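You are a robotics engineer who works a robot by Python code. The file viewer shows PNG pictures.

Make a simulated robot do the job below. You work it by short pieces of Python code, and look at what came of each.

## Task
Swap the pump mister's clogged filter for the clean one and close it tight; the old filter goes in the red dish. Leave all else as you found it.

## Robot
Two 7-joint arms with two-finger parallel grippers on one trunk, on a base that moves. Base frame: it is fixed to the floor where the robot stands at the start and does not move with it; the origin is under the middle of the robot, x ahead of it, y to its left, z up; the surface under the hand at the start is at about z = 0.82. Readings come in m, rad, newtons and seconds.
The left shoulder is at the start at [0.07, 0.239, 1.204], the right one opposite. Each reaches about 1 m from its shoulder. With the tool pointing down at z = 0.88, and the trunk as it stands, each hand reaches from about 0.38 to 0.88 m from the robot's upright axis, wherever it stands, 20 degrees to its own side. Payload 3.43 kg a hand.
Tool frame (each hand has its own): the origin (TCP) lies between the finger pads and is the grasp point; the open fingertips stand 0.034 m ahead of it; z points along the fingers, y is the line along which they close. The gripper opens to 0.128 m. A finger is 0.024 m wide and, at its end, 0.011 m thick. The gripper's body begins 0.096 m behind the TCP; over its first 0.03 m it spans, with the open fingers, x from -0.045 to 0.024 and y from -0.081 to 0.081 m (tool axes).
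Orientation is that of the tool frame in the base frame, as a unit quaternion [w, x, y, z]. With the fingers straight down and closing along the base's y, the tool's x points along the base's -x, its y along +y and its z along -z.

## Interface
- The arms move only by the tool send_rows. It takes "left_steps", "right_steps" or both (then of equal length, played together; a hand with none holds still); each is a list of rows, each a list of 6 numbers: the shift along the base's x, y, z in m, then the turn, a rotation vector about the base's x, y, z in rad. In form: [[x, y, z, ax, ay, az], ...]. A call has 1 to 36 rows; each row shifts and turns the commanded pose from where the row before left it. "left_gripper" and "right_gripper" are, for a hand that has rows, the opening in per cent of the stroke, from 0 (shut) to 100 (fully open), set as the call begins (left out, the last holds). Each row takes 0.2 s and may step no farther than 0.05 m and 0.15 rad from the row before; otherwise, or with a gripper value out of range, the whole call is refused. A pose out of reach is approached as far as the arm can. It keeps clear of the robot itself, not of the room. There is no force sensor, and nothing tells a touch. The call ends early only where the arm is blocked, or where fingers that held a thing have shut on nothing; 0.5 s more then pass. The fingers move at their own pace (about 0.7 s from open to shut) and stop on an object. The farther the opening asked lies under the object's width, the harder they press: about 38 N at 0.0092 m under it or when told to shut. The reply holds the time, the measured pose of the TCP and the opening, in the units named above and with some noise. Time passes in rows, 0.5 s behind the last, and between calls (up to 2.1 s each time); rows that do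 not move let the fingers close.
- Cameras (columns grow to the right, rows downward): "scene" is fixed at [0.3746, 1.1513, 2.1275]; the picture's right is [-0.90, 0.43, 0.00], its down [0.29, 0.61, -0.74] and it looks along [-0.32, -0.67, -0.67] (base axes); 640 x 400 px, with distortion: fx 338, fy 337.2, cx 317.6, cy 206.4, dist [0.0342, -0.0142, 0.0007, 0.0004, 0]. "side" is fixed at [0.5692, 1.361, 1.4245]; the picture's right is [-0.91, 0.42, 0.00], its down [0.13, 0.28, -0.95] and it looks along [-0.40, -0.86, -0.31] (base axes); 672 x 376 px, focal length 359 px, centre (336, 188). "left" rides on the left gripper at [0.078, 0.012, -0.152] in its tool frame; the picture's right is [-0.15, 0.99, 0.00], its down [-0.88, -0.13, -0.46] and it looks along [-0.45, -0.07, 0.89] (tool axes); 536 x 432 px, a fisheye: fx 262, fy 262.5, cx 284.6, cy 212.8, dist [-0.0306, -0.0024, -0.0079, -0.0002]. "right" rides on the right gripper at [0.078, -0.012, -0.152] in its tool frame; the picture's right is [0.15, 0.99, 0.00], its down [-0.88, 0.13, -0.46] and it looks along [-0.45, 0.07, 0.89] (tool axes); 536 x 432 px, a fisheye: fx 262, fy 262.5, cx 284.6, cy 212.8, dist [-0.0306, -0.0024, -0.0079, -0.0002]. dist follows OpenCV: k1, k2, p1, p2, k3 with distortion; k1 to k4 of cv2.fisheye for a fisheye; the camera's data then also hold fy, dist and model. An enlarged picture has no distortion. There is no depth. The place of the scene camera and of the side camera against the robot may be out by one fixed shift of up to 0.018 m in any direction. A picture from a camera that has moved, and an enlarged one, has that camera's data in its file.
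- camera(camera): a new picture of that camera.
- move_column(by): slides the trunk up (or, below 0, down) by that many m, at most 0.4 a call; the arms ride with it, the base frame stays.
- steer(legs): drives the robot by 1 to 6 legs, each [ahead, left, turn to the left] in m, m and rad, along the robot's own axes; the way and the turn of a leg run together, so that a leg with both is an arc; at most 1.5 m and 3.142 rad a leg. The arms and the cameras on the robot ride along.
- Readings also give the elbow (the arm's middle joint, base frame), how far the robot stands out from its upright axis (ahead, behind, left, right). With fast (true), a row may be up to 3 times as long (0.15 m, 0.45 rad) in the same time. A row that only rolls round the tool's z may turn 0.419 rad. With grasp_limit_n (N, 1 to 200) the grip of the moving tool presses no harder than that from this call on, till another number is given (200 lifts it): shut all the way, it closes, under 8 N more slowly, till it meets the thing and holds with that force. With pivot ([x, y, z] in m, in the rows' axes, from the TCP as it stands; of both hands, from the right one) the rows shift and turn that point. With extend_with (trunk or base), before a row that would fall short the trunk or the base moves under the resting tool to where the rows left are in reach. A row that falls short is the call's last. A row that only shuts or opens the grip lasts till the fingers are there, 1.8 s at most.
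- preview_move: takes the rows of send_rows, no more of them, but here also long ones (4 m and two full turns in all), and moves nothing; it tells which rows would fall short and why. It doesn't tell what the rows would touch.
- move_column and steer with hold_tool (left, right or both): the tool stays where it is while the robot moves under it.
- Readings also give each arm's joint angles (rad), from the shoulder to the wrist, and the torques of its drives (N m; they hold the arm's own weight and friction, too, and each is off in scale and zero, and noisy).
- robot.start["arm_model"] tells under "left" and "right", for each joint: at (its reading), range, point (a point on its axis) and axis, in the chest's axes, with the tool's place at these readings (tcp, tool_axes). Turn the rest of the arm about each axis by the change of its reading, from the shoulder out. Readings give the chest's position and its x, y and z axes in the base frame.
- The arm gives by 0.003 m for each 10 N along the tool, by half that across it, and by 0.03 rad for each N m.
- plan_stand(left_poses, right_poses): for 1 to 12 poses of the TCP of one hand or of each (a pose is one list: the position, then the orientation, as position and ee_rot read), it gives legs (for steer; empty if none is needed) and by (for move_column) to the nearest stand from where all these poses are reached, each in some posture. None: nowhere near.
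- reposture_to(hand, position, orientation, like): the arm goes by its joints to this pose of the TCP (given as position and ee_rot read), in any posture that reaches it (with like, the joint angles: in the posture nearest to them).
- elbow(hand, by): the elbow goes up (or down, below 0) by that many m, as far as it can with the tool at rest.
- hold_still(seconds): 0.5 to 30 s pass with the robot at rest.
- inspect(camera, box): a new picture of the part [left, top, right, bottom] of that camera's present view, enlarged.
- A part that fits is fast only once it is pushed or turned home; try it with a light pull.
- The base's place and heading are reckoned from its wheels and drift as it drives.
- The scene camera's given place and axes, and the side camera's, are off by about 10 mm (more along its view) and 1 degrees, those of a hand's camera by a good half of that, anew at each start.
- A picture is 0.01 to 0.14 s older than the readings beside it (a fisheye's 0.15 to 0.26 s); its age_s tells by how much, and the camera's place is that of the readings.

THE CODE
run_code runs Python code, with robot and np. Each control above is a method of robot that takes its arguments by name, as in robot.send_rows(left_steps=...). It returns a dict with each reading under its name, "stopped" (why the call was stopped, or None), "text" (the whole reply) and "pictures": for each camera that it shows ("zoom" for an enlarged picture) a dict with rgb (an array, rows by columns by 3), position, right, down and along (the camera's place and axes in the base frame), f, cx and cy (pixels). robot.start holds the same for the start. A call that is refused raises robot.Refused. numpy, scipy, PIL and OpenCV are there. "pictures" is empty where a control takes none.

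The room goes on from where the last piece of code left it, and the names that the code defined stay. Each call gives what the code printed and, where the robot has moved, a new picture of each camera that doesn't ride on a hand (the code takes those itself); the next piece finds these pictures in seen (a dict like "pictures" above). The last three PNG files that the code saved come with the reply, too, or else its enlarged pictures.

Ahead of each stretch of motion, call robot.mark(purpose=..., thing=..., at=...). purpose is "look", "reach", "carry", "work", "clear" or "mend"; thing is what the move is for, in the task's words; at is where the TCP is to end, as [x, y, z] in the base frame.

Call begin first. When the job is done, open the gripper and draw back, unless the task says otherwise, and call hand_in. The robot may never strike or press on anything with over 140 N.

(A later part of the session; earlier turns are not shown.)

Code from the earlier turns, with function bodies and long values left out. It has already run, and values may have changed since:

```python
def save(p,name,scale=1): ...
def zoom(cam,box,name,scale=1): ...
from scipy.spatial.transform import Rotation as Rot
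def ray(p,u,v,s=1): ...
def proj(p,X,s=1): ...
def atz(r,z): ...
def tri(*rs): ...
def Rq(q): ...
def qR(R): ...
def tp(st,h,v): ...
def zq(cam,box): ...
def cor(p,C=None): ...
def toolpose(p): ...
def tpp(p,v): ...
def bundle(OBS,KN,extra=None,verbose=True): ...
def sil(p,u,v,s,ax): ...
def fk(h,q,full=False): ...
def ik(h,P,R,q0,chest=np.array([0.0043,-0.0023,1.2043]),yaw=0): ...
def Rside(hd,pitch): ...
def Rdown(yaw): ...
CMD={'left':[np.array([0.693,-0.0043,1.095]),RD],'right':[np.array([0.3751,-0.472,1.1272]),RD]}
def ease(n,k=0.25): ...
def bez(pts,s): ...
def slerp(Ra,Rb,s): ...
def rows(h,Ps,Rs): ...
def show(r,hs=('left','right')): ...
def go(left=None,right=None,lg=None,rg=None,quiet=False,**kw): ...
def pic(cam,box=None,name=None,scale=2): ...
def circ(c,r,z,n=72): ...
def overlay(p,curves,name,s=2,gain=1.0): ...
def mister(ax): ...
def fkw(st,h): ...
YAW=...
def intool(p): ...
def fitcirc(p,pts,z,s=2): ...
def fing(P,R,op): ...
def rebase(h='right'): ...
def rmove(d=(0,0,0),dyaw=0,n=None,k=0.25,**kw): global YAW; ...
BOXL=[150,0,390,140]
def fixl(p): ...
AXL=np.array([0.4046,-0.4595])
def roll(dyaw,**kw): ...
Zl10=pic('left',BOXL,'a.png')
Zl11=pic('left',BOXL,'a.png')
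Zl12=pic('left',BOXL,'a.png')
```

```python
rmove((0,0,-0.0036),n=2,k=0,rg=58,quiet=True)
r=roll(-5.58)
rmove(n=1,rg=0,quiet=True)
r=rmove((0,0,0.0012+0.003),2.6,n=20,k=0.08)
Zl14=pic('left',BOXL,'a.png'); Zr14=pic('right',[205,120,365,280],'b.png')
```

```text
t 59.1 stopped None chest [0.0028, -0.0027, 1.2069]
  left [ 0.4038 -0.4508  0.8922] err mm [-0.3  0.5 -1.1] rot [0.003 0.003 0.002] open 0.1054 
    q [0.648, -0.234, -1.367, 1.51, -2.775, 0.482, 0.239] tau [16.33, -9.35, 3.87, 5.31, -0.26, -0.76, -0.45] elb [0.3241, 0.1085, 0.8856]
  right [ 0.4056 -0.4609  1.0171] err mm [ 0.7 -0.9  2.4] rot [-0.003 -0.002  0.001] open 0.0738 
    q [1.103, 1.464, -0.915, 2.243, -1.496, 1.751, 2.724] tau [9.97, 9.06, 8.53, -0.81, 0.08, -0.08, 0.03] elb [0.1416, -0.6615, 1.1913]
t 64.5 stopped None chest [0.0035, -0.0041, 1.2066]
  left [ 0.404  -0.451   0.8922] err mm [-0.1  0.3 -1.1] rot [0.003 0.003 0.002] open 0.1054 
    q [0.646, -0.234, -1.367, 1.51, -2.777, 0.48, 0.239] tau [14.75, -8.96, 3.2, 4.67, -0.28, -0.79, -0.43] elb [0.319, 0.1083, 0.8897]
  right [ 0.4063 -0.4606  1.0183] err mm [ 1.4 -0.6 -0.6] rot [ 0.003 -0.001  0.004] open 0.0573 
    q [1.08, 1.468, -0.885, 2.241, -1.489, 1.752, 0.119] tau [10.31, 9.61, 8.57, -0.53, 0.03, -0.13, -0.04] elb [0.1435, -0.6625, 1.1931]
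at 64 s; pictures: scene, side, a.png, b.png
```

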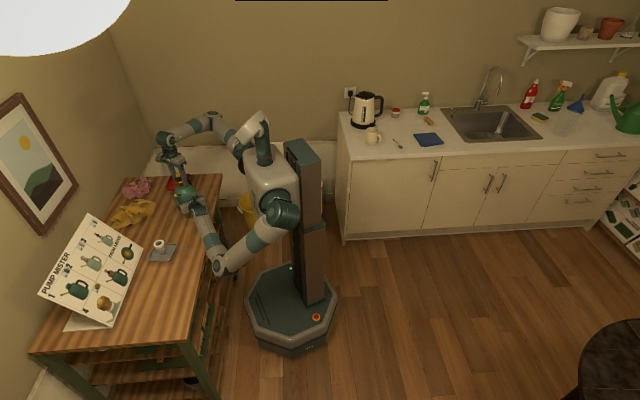

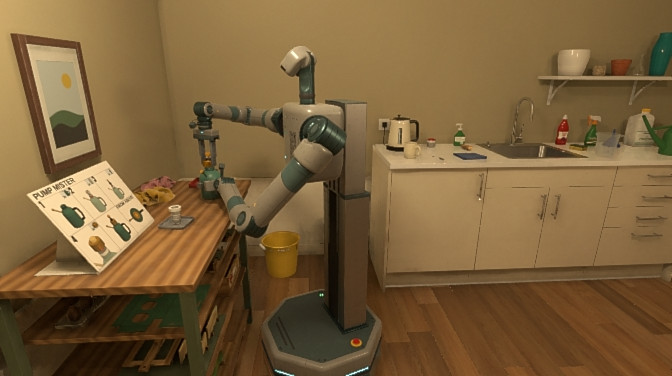

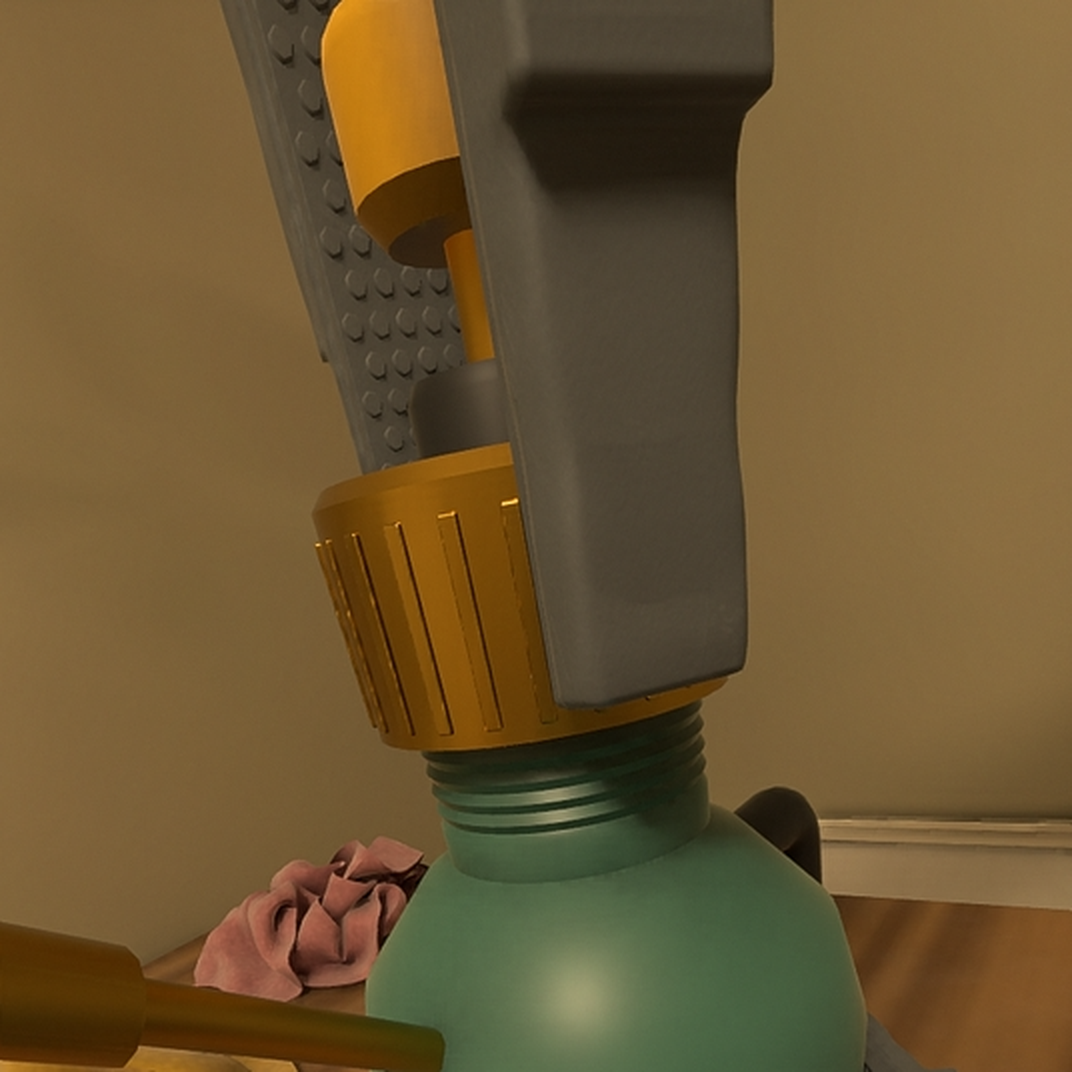

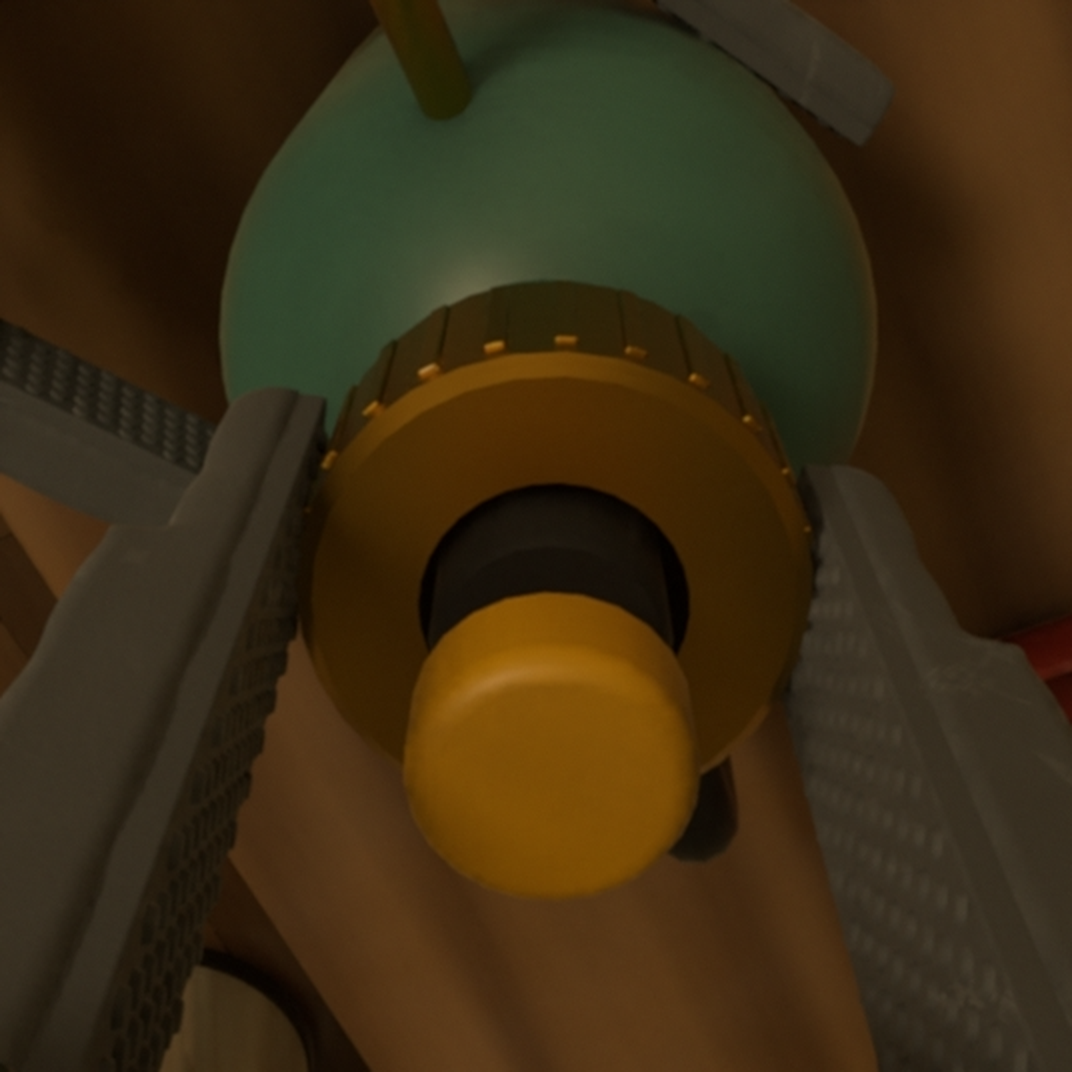

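```python
print(sil(fixl(Zl14),318,545,2,AXL),YAW)
COLSPOT=np.array([0.525,-0.50])
robot.mark(purpose='carry',thing="pump mister's collar",at=[0.525,-0.50,0.859])
r=rmove((0,0,0.040),1.0,n=12,k=0.2)
Zl15=pic('left',BOXL,'a.png'); Zr15=pic('right',[205,120,365,280],'b.png'); R15=pic('right',None,'c.png')
```

```text
(0.0295, 1.0037) -2.4999999999999996
t 67.2 stopped None chest [0.003, -0.0038, 1.2053]
  left [ 0.4035 -0.4509  0.8921] err mm [-0.6  0.4 -1.2] rot [-0.     0.002 -0.003] open 0.1054 
    q [0.649, -0.234, -1.368, 1.51, -2.773, 0.478, 0.239] tau [15.59, -8.8, 4.05, 4.96, -0.53, -0.8, -0.04] elb [0.3223, 0.1077, 0.8817]
  right [ 0.407  -0.4596  1.0582] err mm [ 2.1  0.4 -0.7] rot [ 0.     0.    -0.001] open 0.0571 
    q [1.216, 1.443, -0.892, 2.22, -1.41, 1.855, -0.859] tau [11.36, 6.58, 8.93, -0.9, 0.11, 0.05, 0.01] elb [0.1496, -0.6603, 1.1979]
at 67 s; pictures: scene, side, a.png, b.png, c.png
```

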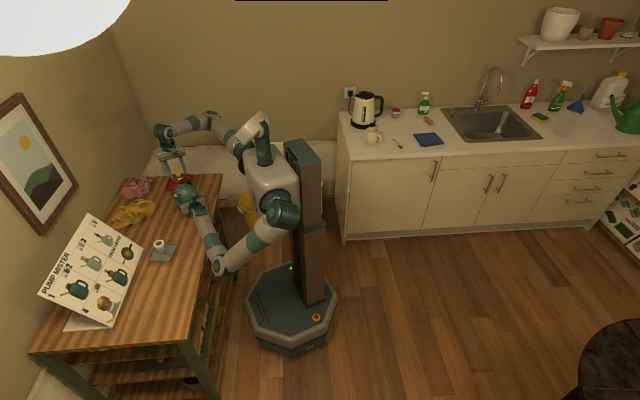

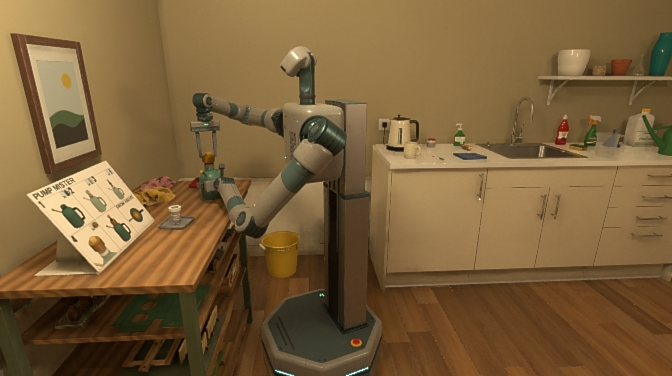

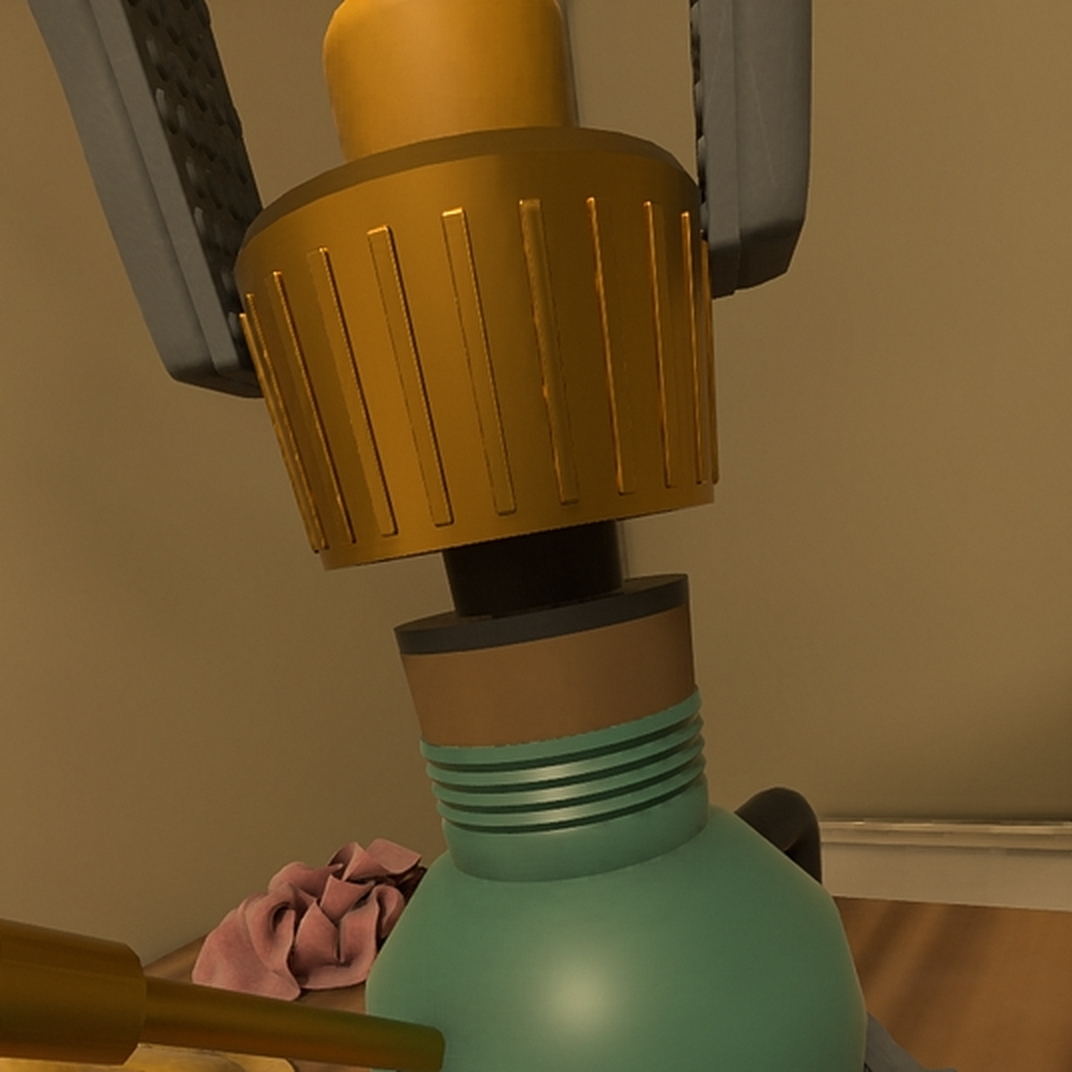

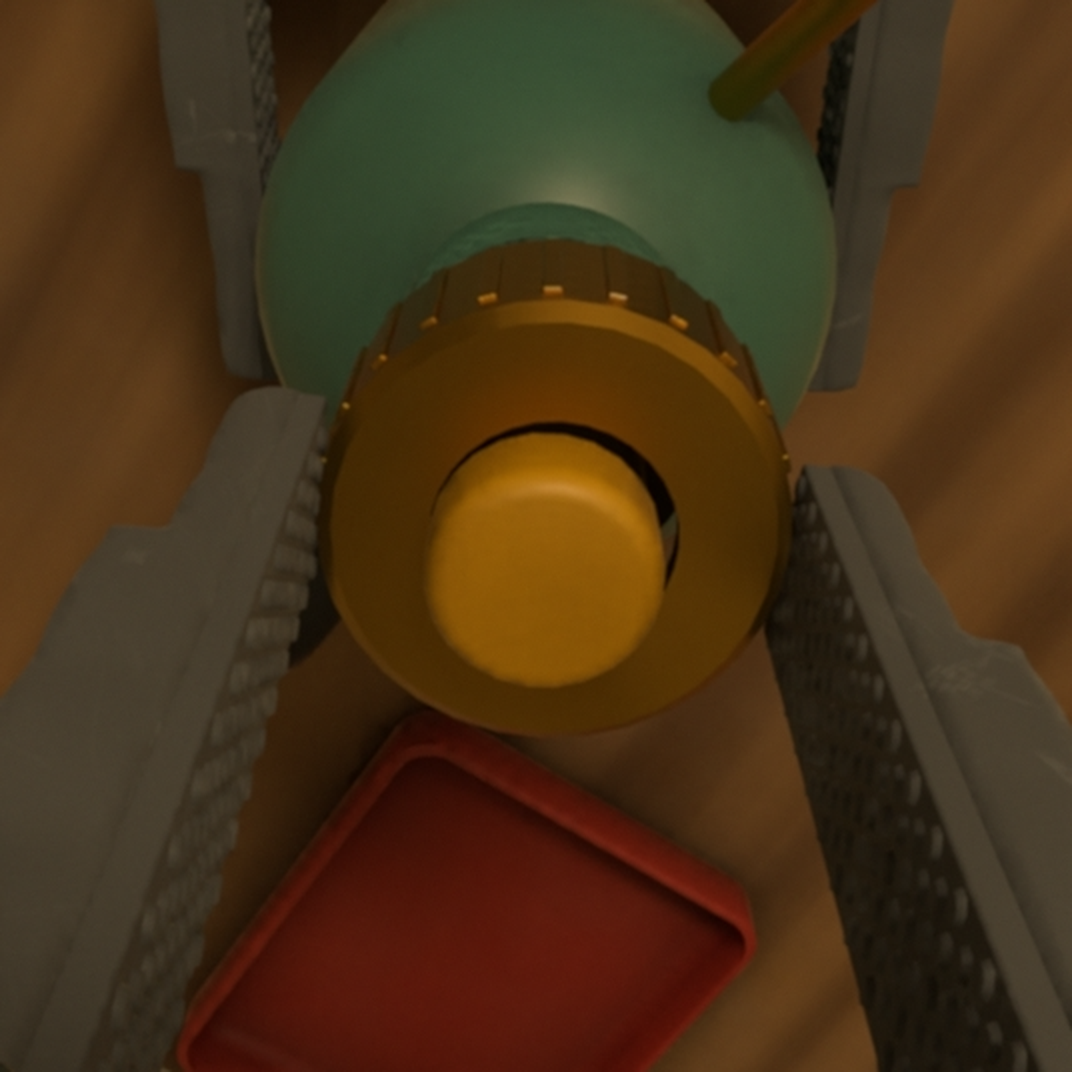

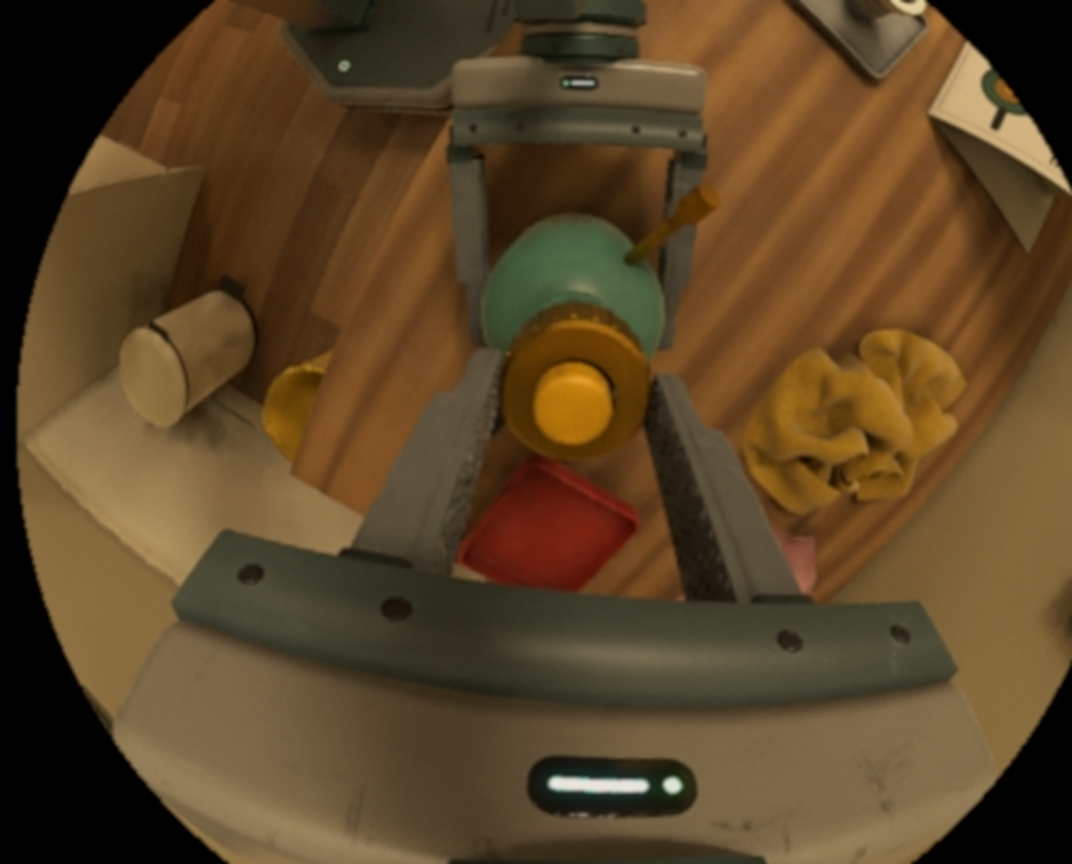

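```python
F=fixl(Zl15)
for n,u,v in [('ribL',243,315),('colLb',325,569),('colRb',713,502),('pflLt',395,630),('pflRt',688,575),('fflLt',401,652),('fflRt',690,600),('neckLt',421,738),('neckRt',696,686)]: print(n,sil(F,u,v,2,AXL))
F=fixl(Zl12)
for n,u,v in [('knobLb',357,215),('knobRb',581,175),('knobLbb',388,252),('knobRbb',564,215),('knobLt',322,45),('blackL',408,405),('blackR',601,378)]: print(n,sil(F,u,v,2,AXL))
T=intool(Zr15)
for z in (0.024,0.026):
    print(z,fitcirc(T,[(330,525),(778,525),(554,322),(554,733)],z),fitcirc(T,[(432,515),(678,530),(552,421),(665,590)],z),fitcirc(T,[(425,578),(666,578),(546,687)],z-0.0115))
Zs15=pic('side',[185,140,235,185],'a.png')
Zl15b=pic('left',[190,0,340,60],'b.png')
```

```text
ribL (0.0297, 1.0254)
colLb (0.0295, 1.0011)
colRb (0.0266, 1.0006)
pflLt (0.0225, 0.9927)
pflRt (0.0224, 0.9928)
fflLt (0.0225, 0.9899)
fflRt (0.0224, 0.9898)
neckLt (0.0231, 0.9782)
neckRt (0.0224, 0.9784)
knobLb (0.0137, 1.0323)
knobRb (0.0132, 1.0321)
knobLbb (0.0111, 1.0292)
knobRbb (0.0107, 1.0295)
knobLt (0.0131, 1.0442)
blackL (0.0129, 1.016)
blackR (0.0129, 1.0151)
0.024 (array([ 0.0014, -0.0002]), np.float64(0.0265), np.float64(0.0)) (array([ 0.0015, -0.0002]), np.float64(0.0148), np.float64(0.0001)) (array([ 0.0013, -0.0013]), np.float64(0.0135), np.float64(0.0))
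0.026 (array([ 0.0005, -0.0001]), np.float64(0.0268), np.float64(0.0)) (array([ 0.0006, -0.    ]), np.float64(0.0149), np.float64(0.0001)) (array([ 0.0004, -0.0011]), np.float64(0.0137), np.float64(0.0))
at 67 s; pictures: a.png, b.png
```

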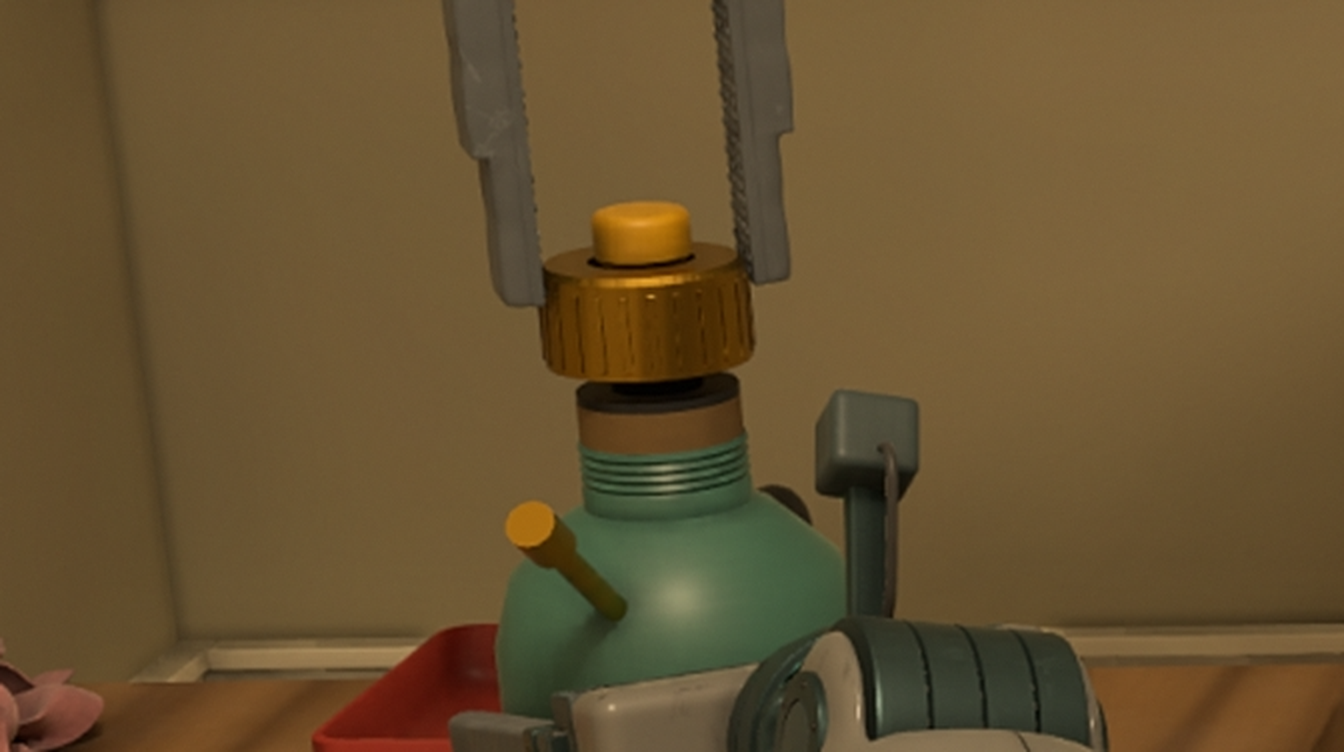

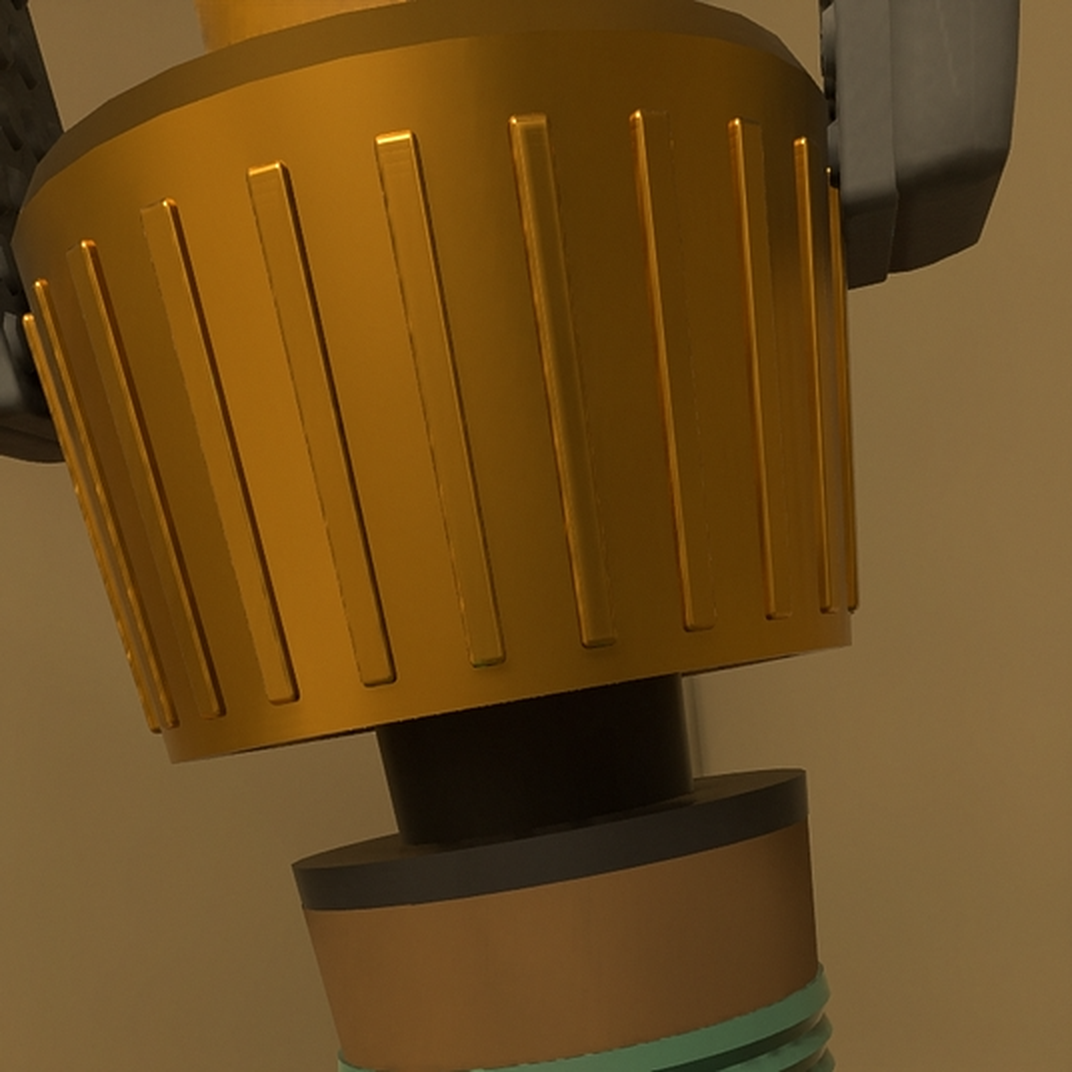

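```python
P0,Rr=CMD['right']
r=go(right=([P0+[-0.0012,0,0],P0+[-0.0012,0,0.001],P0+[-0.0012,0,0.003],P0+[-0.0012,0,0.005],P0+[-0.0012,0,0.007]],[Rr]*5))
Zl16=pic('left',BOXL,'a.png'); Zr16=pic('right',[205,120,365,280],'b.png')
```

```text
t 68.4 stopped None chest [0.0031, -0.0039, 1.2053]
  left [ 0.4035 -0.4509  0.8921] err mm [-0.6  0.4 -1.2] rot [ 0.001  0.003 -0.   ] open 0.1054 
    q [0.649, -0.234, -1.367, 1.511, -2.773, 0.478, 0.239] tau [14.5, -9.5, 4.45, 4.86, -0.58, -0.89, -0.46] elb [0.3216, 0.1088, 0.882]
  right [ 0.4051 -0.4611  1.0659] err mm [ 1.4 -1.1  0. ] rot [ 0.     0.    -0.001] open 0.0571 
    q [1.229, 1.44, -0.881, 2.217, -1.396, 1.873, -0.853] tau [11.52, 6.74, 8.67, -1.32, 0.06, 0.06, 0.0] elb [0.151, -0.6616, 1.1964]
at 68 s; pictures: scene, side, a.png, b.png
```

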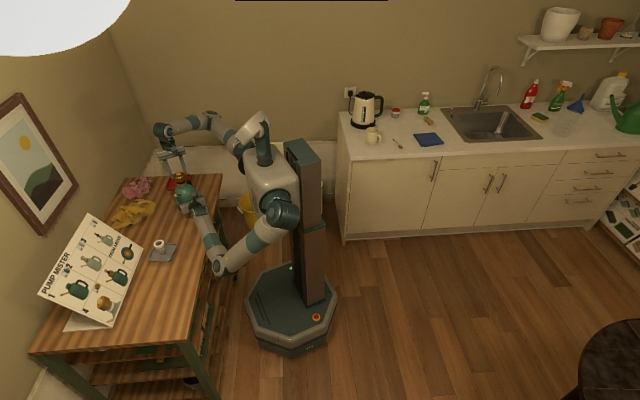

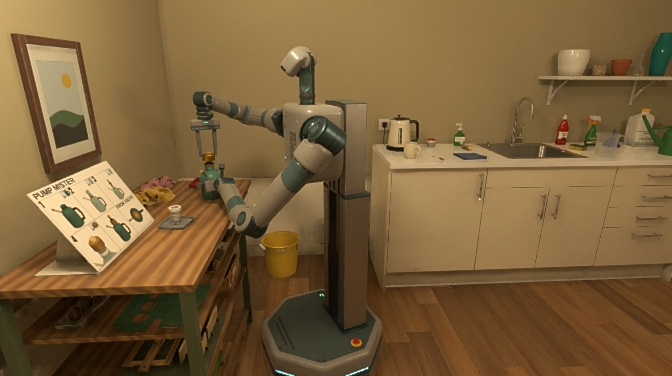

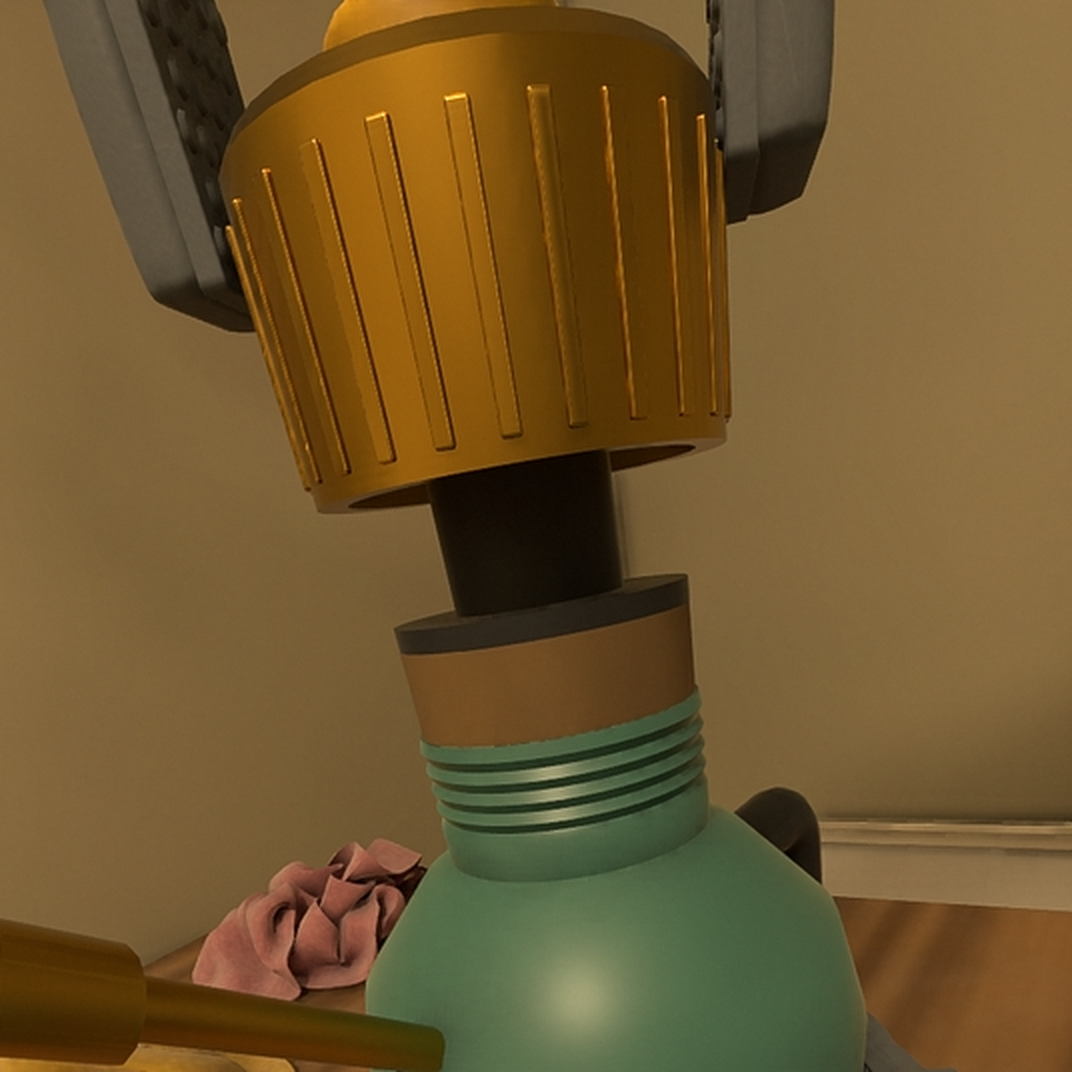

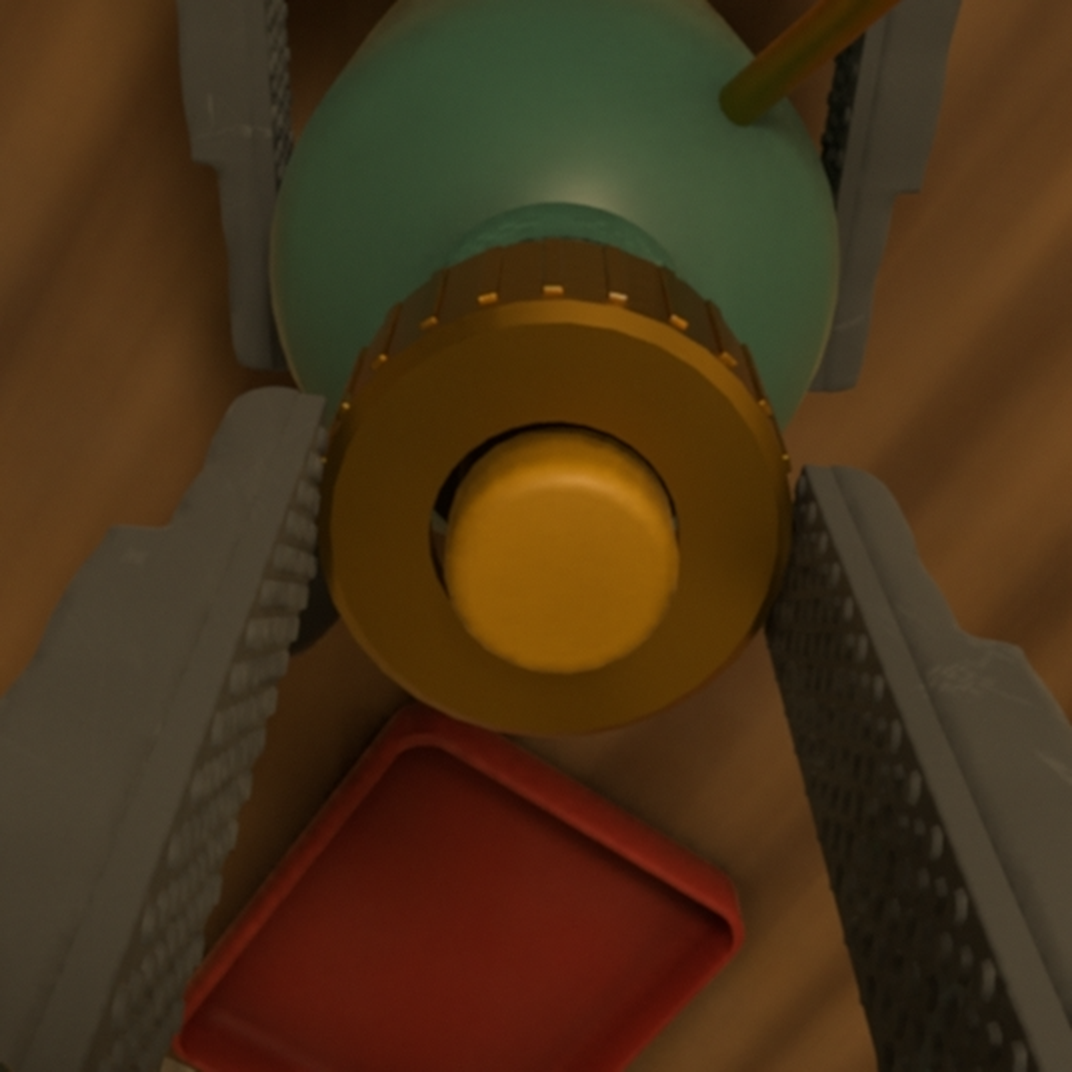

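```python
def smoothpath(wps,rad=0.03,m=40):
    wps=[np.array(w,float) for w in wps]; C=[wps[0]]
    rads=rad if hasattr(rad,'__len__') else [rad]*(len(wps)-2)
    for i in range(1,len(wps)-1):
        a,b,c=wps[i-1:i+2]; la,lc=np.linalg.norm(a-b),np.linalg.norm(c-b)
        ri=rads[i-1]; r1,r2=(ri if hasattr(ri,'__len__') else (ri,ri))
        p=b+(a-b)*min(r1/la,1 if i==1 else .5); q=b+(c-b)*min(r2/lc,1 if i==len(wps)-2 else .5)
        for t in np.linspace(0,1,m): C.append((1-t)**2*p+2*t*(1-t)*b+t*t*q)
    C.append(wps[-1]); C=np.array(C); L=np.r_[0,np.cumsum(np.linalg.norm(np.diff(C,axis=0),axis=1))]
    return C,L
def travel(wps,rad=0.03,dyaw=0,v=0.028,k=0.3,yw=(0.1,0.9),n=None,pre=False,**kw):
    global YAW
    C,L=smoothpath([CMD['right'][0]]+list(wps),rad)
    if n is None: n=int(np.ceil(max(L[-1]/v/(1-k),abs(dyaw)/0.145*1.3/(yw[1]-yw[0]),3)))
    n=min(n,36); s=ease(n,k)
    Ps=np.stack([np.interp(s*L[-1],L,C[:,j]) for j in range(3)],1)
    t=np.clip((np.arange(1,n+1)/n-yw[0])/(yw[1]-yw[0]),0,1); e=np.interp(t,np.linspace(0,1,101),np.r_[0,ease(100,0.2)])
    Rs=[Rot.from_euler('z',dyaw*x)*CMD['right'][1] for x in e]
    pv=robot.preview_move(right_steps=rows('right',Ps,Rs))
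    if pre or 'every row is in reach' not in pv: print(pv['text']); print(Ps); assert pre; return
    r=go(right=(Ps,Rs),**kw); YAW+=dyaw
    assert not r['stopped']
    return r
CMD['right'][0]=np.array([0.405,-0.4605,1.0658])
COLSPOT=np.array([0.59,-0.36])
robot.mark(purpose='carry',thing="pump mister's collar",at=[0.59,-0.36,0.877])
r=travel([[0.4055,-0.4605,1.123],[*COLSPOT,1.105],[*COLSPOT,0.8772]],rad=[(0.016,0.04),(0.12,0.08)],v=0.026)
Zs17=pic('side',[160,170,210,215],'a.png'); Zr17=pic('right',[205,120,365,280],'b.png'); L17=pic('left',None,'c.png')
```

```text
t 74.0 stopped None chest [0.0041, -0.0036, 1.2047]
  left [ 0.4038 -0.4508  0.8921] err mm [-0.3  0.5 -1.2] rot [ 0.001  0.003 -0.   ] open 0.1054 
    q [0.644, -0.236, -1.363, 1.513, -2.773, 0.483, 0.234] tau [15.29, -10.5, 4.52, 5.24, -0.34, -0.76, -0.43] elb [0.3217, 0.1076, 0.8796]
  right [ 0.5912 -0.3602  0.8789] err mm [ 1.2 -0.2  1.7] rot [ 0.     0.    -0.001] open 0.0571 
    q [1.356, 0.977, -1.506, 1.782, -1.717, 1.484, -0.834] tau [21.3, 2.46, 9.63, 0.86, -0.06, -0.11, 0.06] elb [0.3326, -0.576, 1.1508]
at 74 s; pictures: scene, side, a.png, b.png, c.png
```

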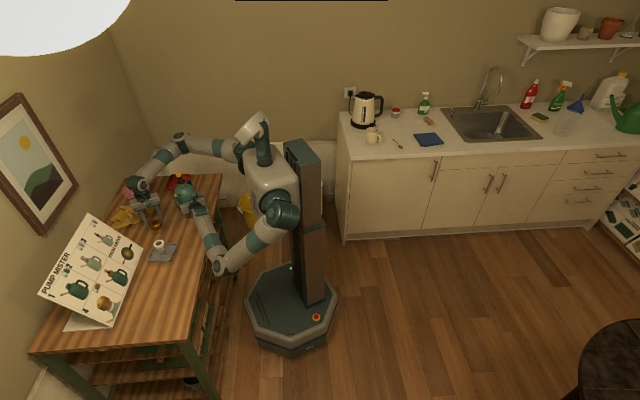

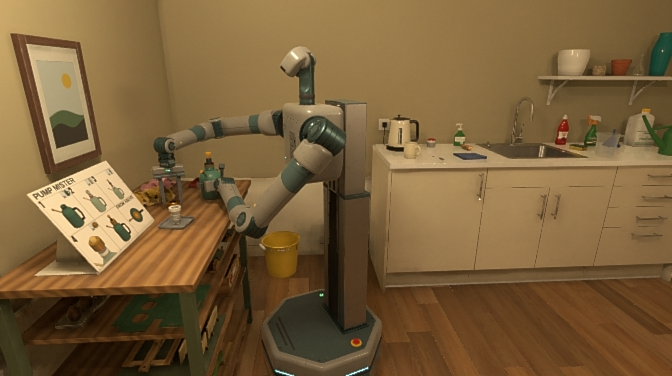

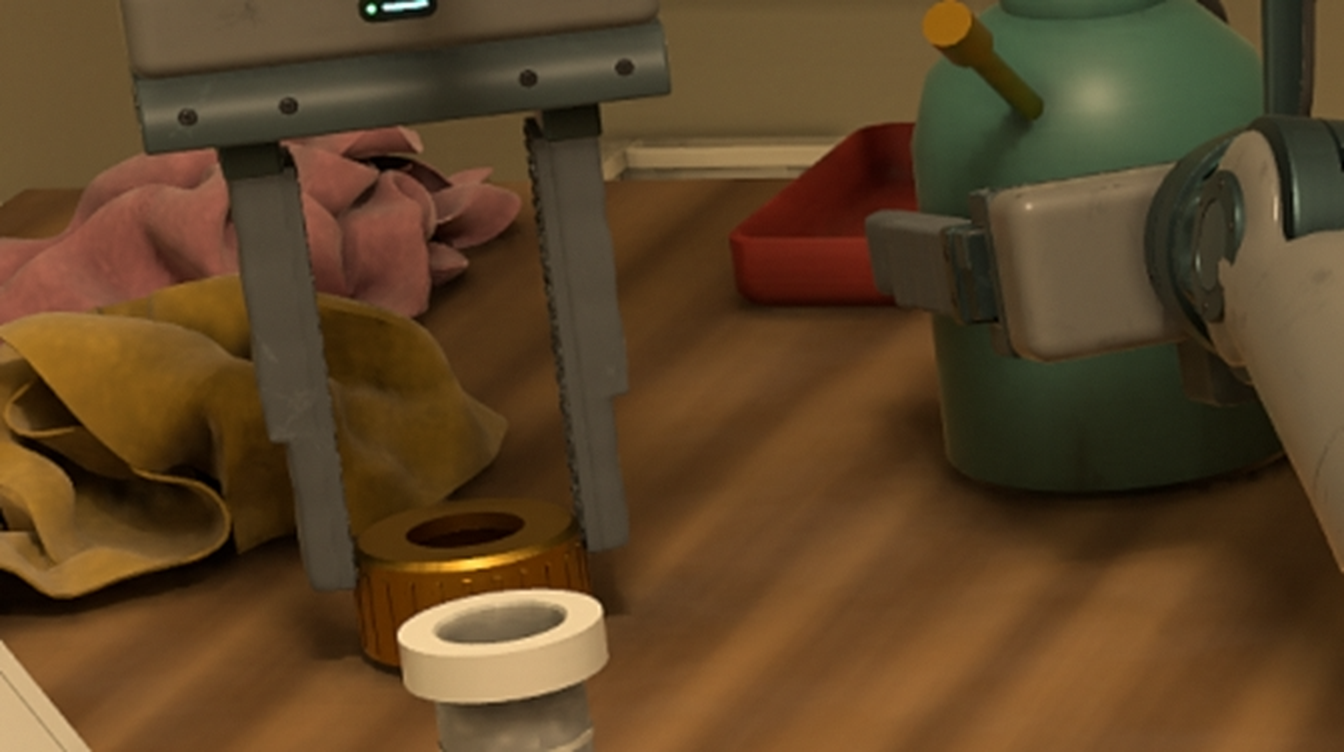

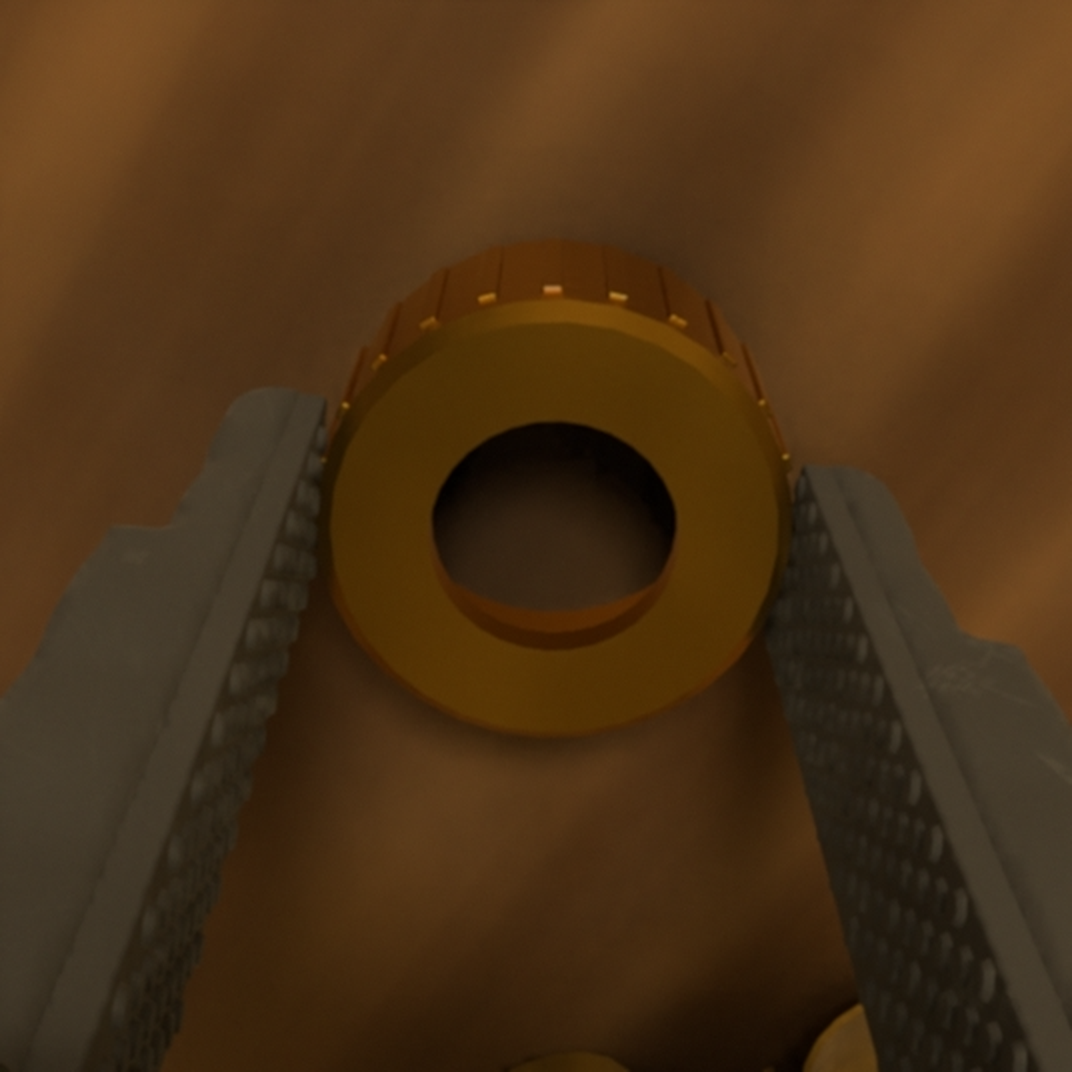

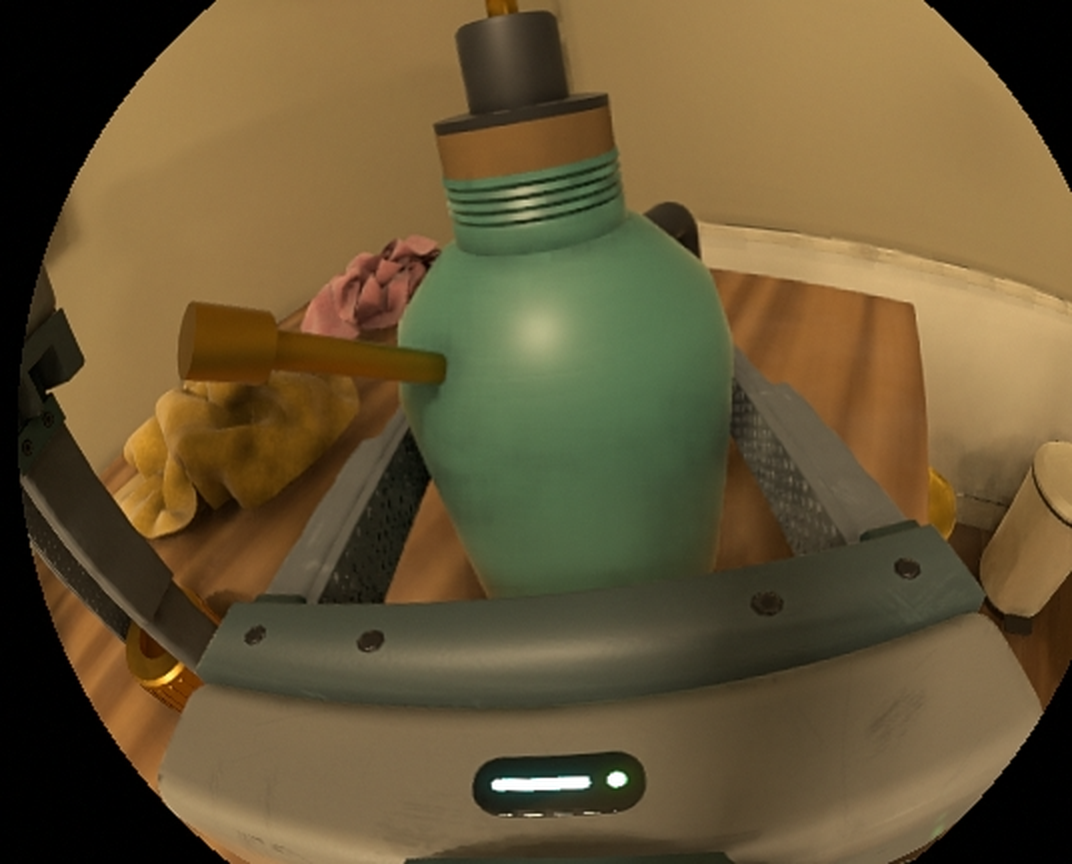

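```python
print(sil(Zs17,362,652,2,np.array([0.591,-0.36])),sil(Zs17,356,552,2,np.array([0.591,-0.36])))
Zl_ref=pic('left',BOXL)
robot.mark(purpose='clear',thing="pump mister's collar",at=[0.59,-0.36,0.877])
rmove((0,0,-0.001),n=2,k=0,rg=60)
rebase()
RA=np.array([0.4057,-0.4606])
robot.mark(purpose='reach',thing="pump mister's pump",at=[*map(float,RA),1.036])
r=travel([[*CMD['right'][0][:2],1.10],[*RA,1.11],[*RA,1.036]],rad=[(0.13,0.07),(0.025,0.025)],v=0.036)
Zl18=pic('left',BOXL,'a.png'); Zr18=pic('right',[205,120,365,280],'b.png')
```

```text
(0.0291, 0.8213) (0.027, 0.8502)
t 74.7 stopped None chest [0.004, -0.0036, 1.2047]
  left [ 0.4038 -0.4508  0.8921] err mm [-0.3  0.5 -1.2] rot [ 0.001  0.003 -0.   ] open 0.1054 
    q [0.644, -0.236, -1.363, 1.511, -2.773, 0.483, 0.234] tau [14.36, -9.04, 4.17, 5.46, -0.92, -0.49, -0.29] elb [0.3217, 0.1076, 0.8796]
  right [ 0.5885 -0.3588  0.8772] err mm [-1.5  1.2  1. ] rot [ 0.     0.    -0.001] open 0.0761 
    q [1.354, 0.977, -1.506, 1.782, -1.717, 1.482, -0.834] tau [20.88, 3.24, 9.48, 1.19, 0.01, -0.02, 0.07] elb [0.3319, -0.5807, 1.1478]
t 79.1 stopped None chest [0.0029, -0.0036, 1.2068]
  left [ 0.4038 -0.4507  0.8922] err mm [-0.3  0.6 -1.1] rot [0.003 0.003 0.002] open 0.1054 
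    q [0.644, -0.234, -1.365, 1.508, -2.772, 0.48, 0.232] tau [15.05, -10.64, 5.29, 5.47, -0.31, -0.86, -0.37] elb [0.321, 0.112, 0.8865]
  right [ 0.4065 -0.4612  1.0362] err mm [ 0.8 -0.6  0.2] rot [-0.001  0.001 -0.001] open 0.0761 
    q [1.534, 1.477, -1.321, 2.229, -1.445, 1.742, -0.88] tau [9.79, 0.81, 8.48, -0.59, -0.05, -0.12, 0.09] elb [0.1435, -0.6634, 1.211]
at 79 s; pictures: scene, side, a.png, b.png
```

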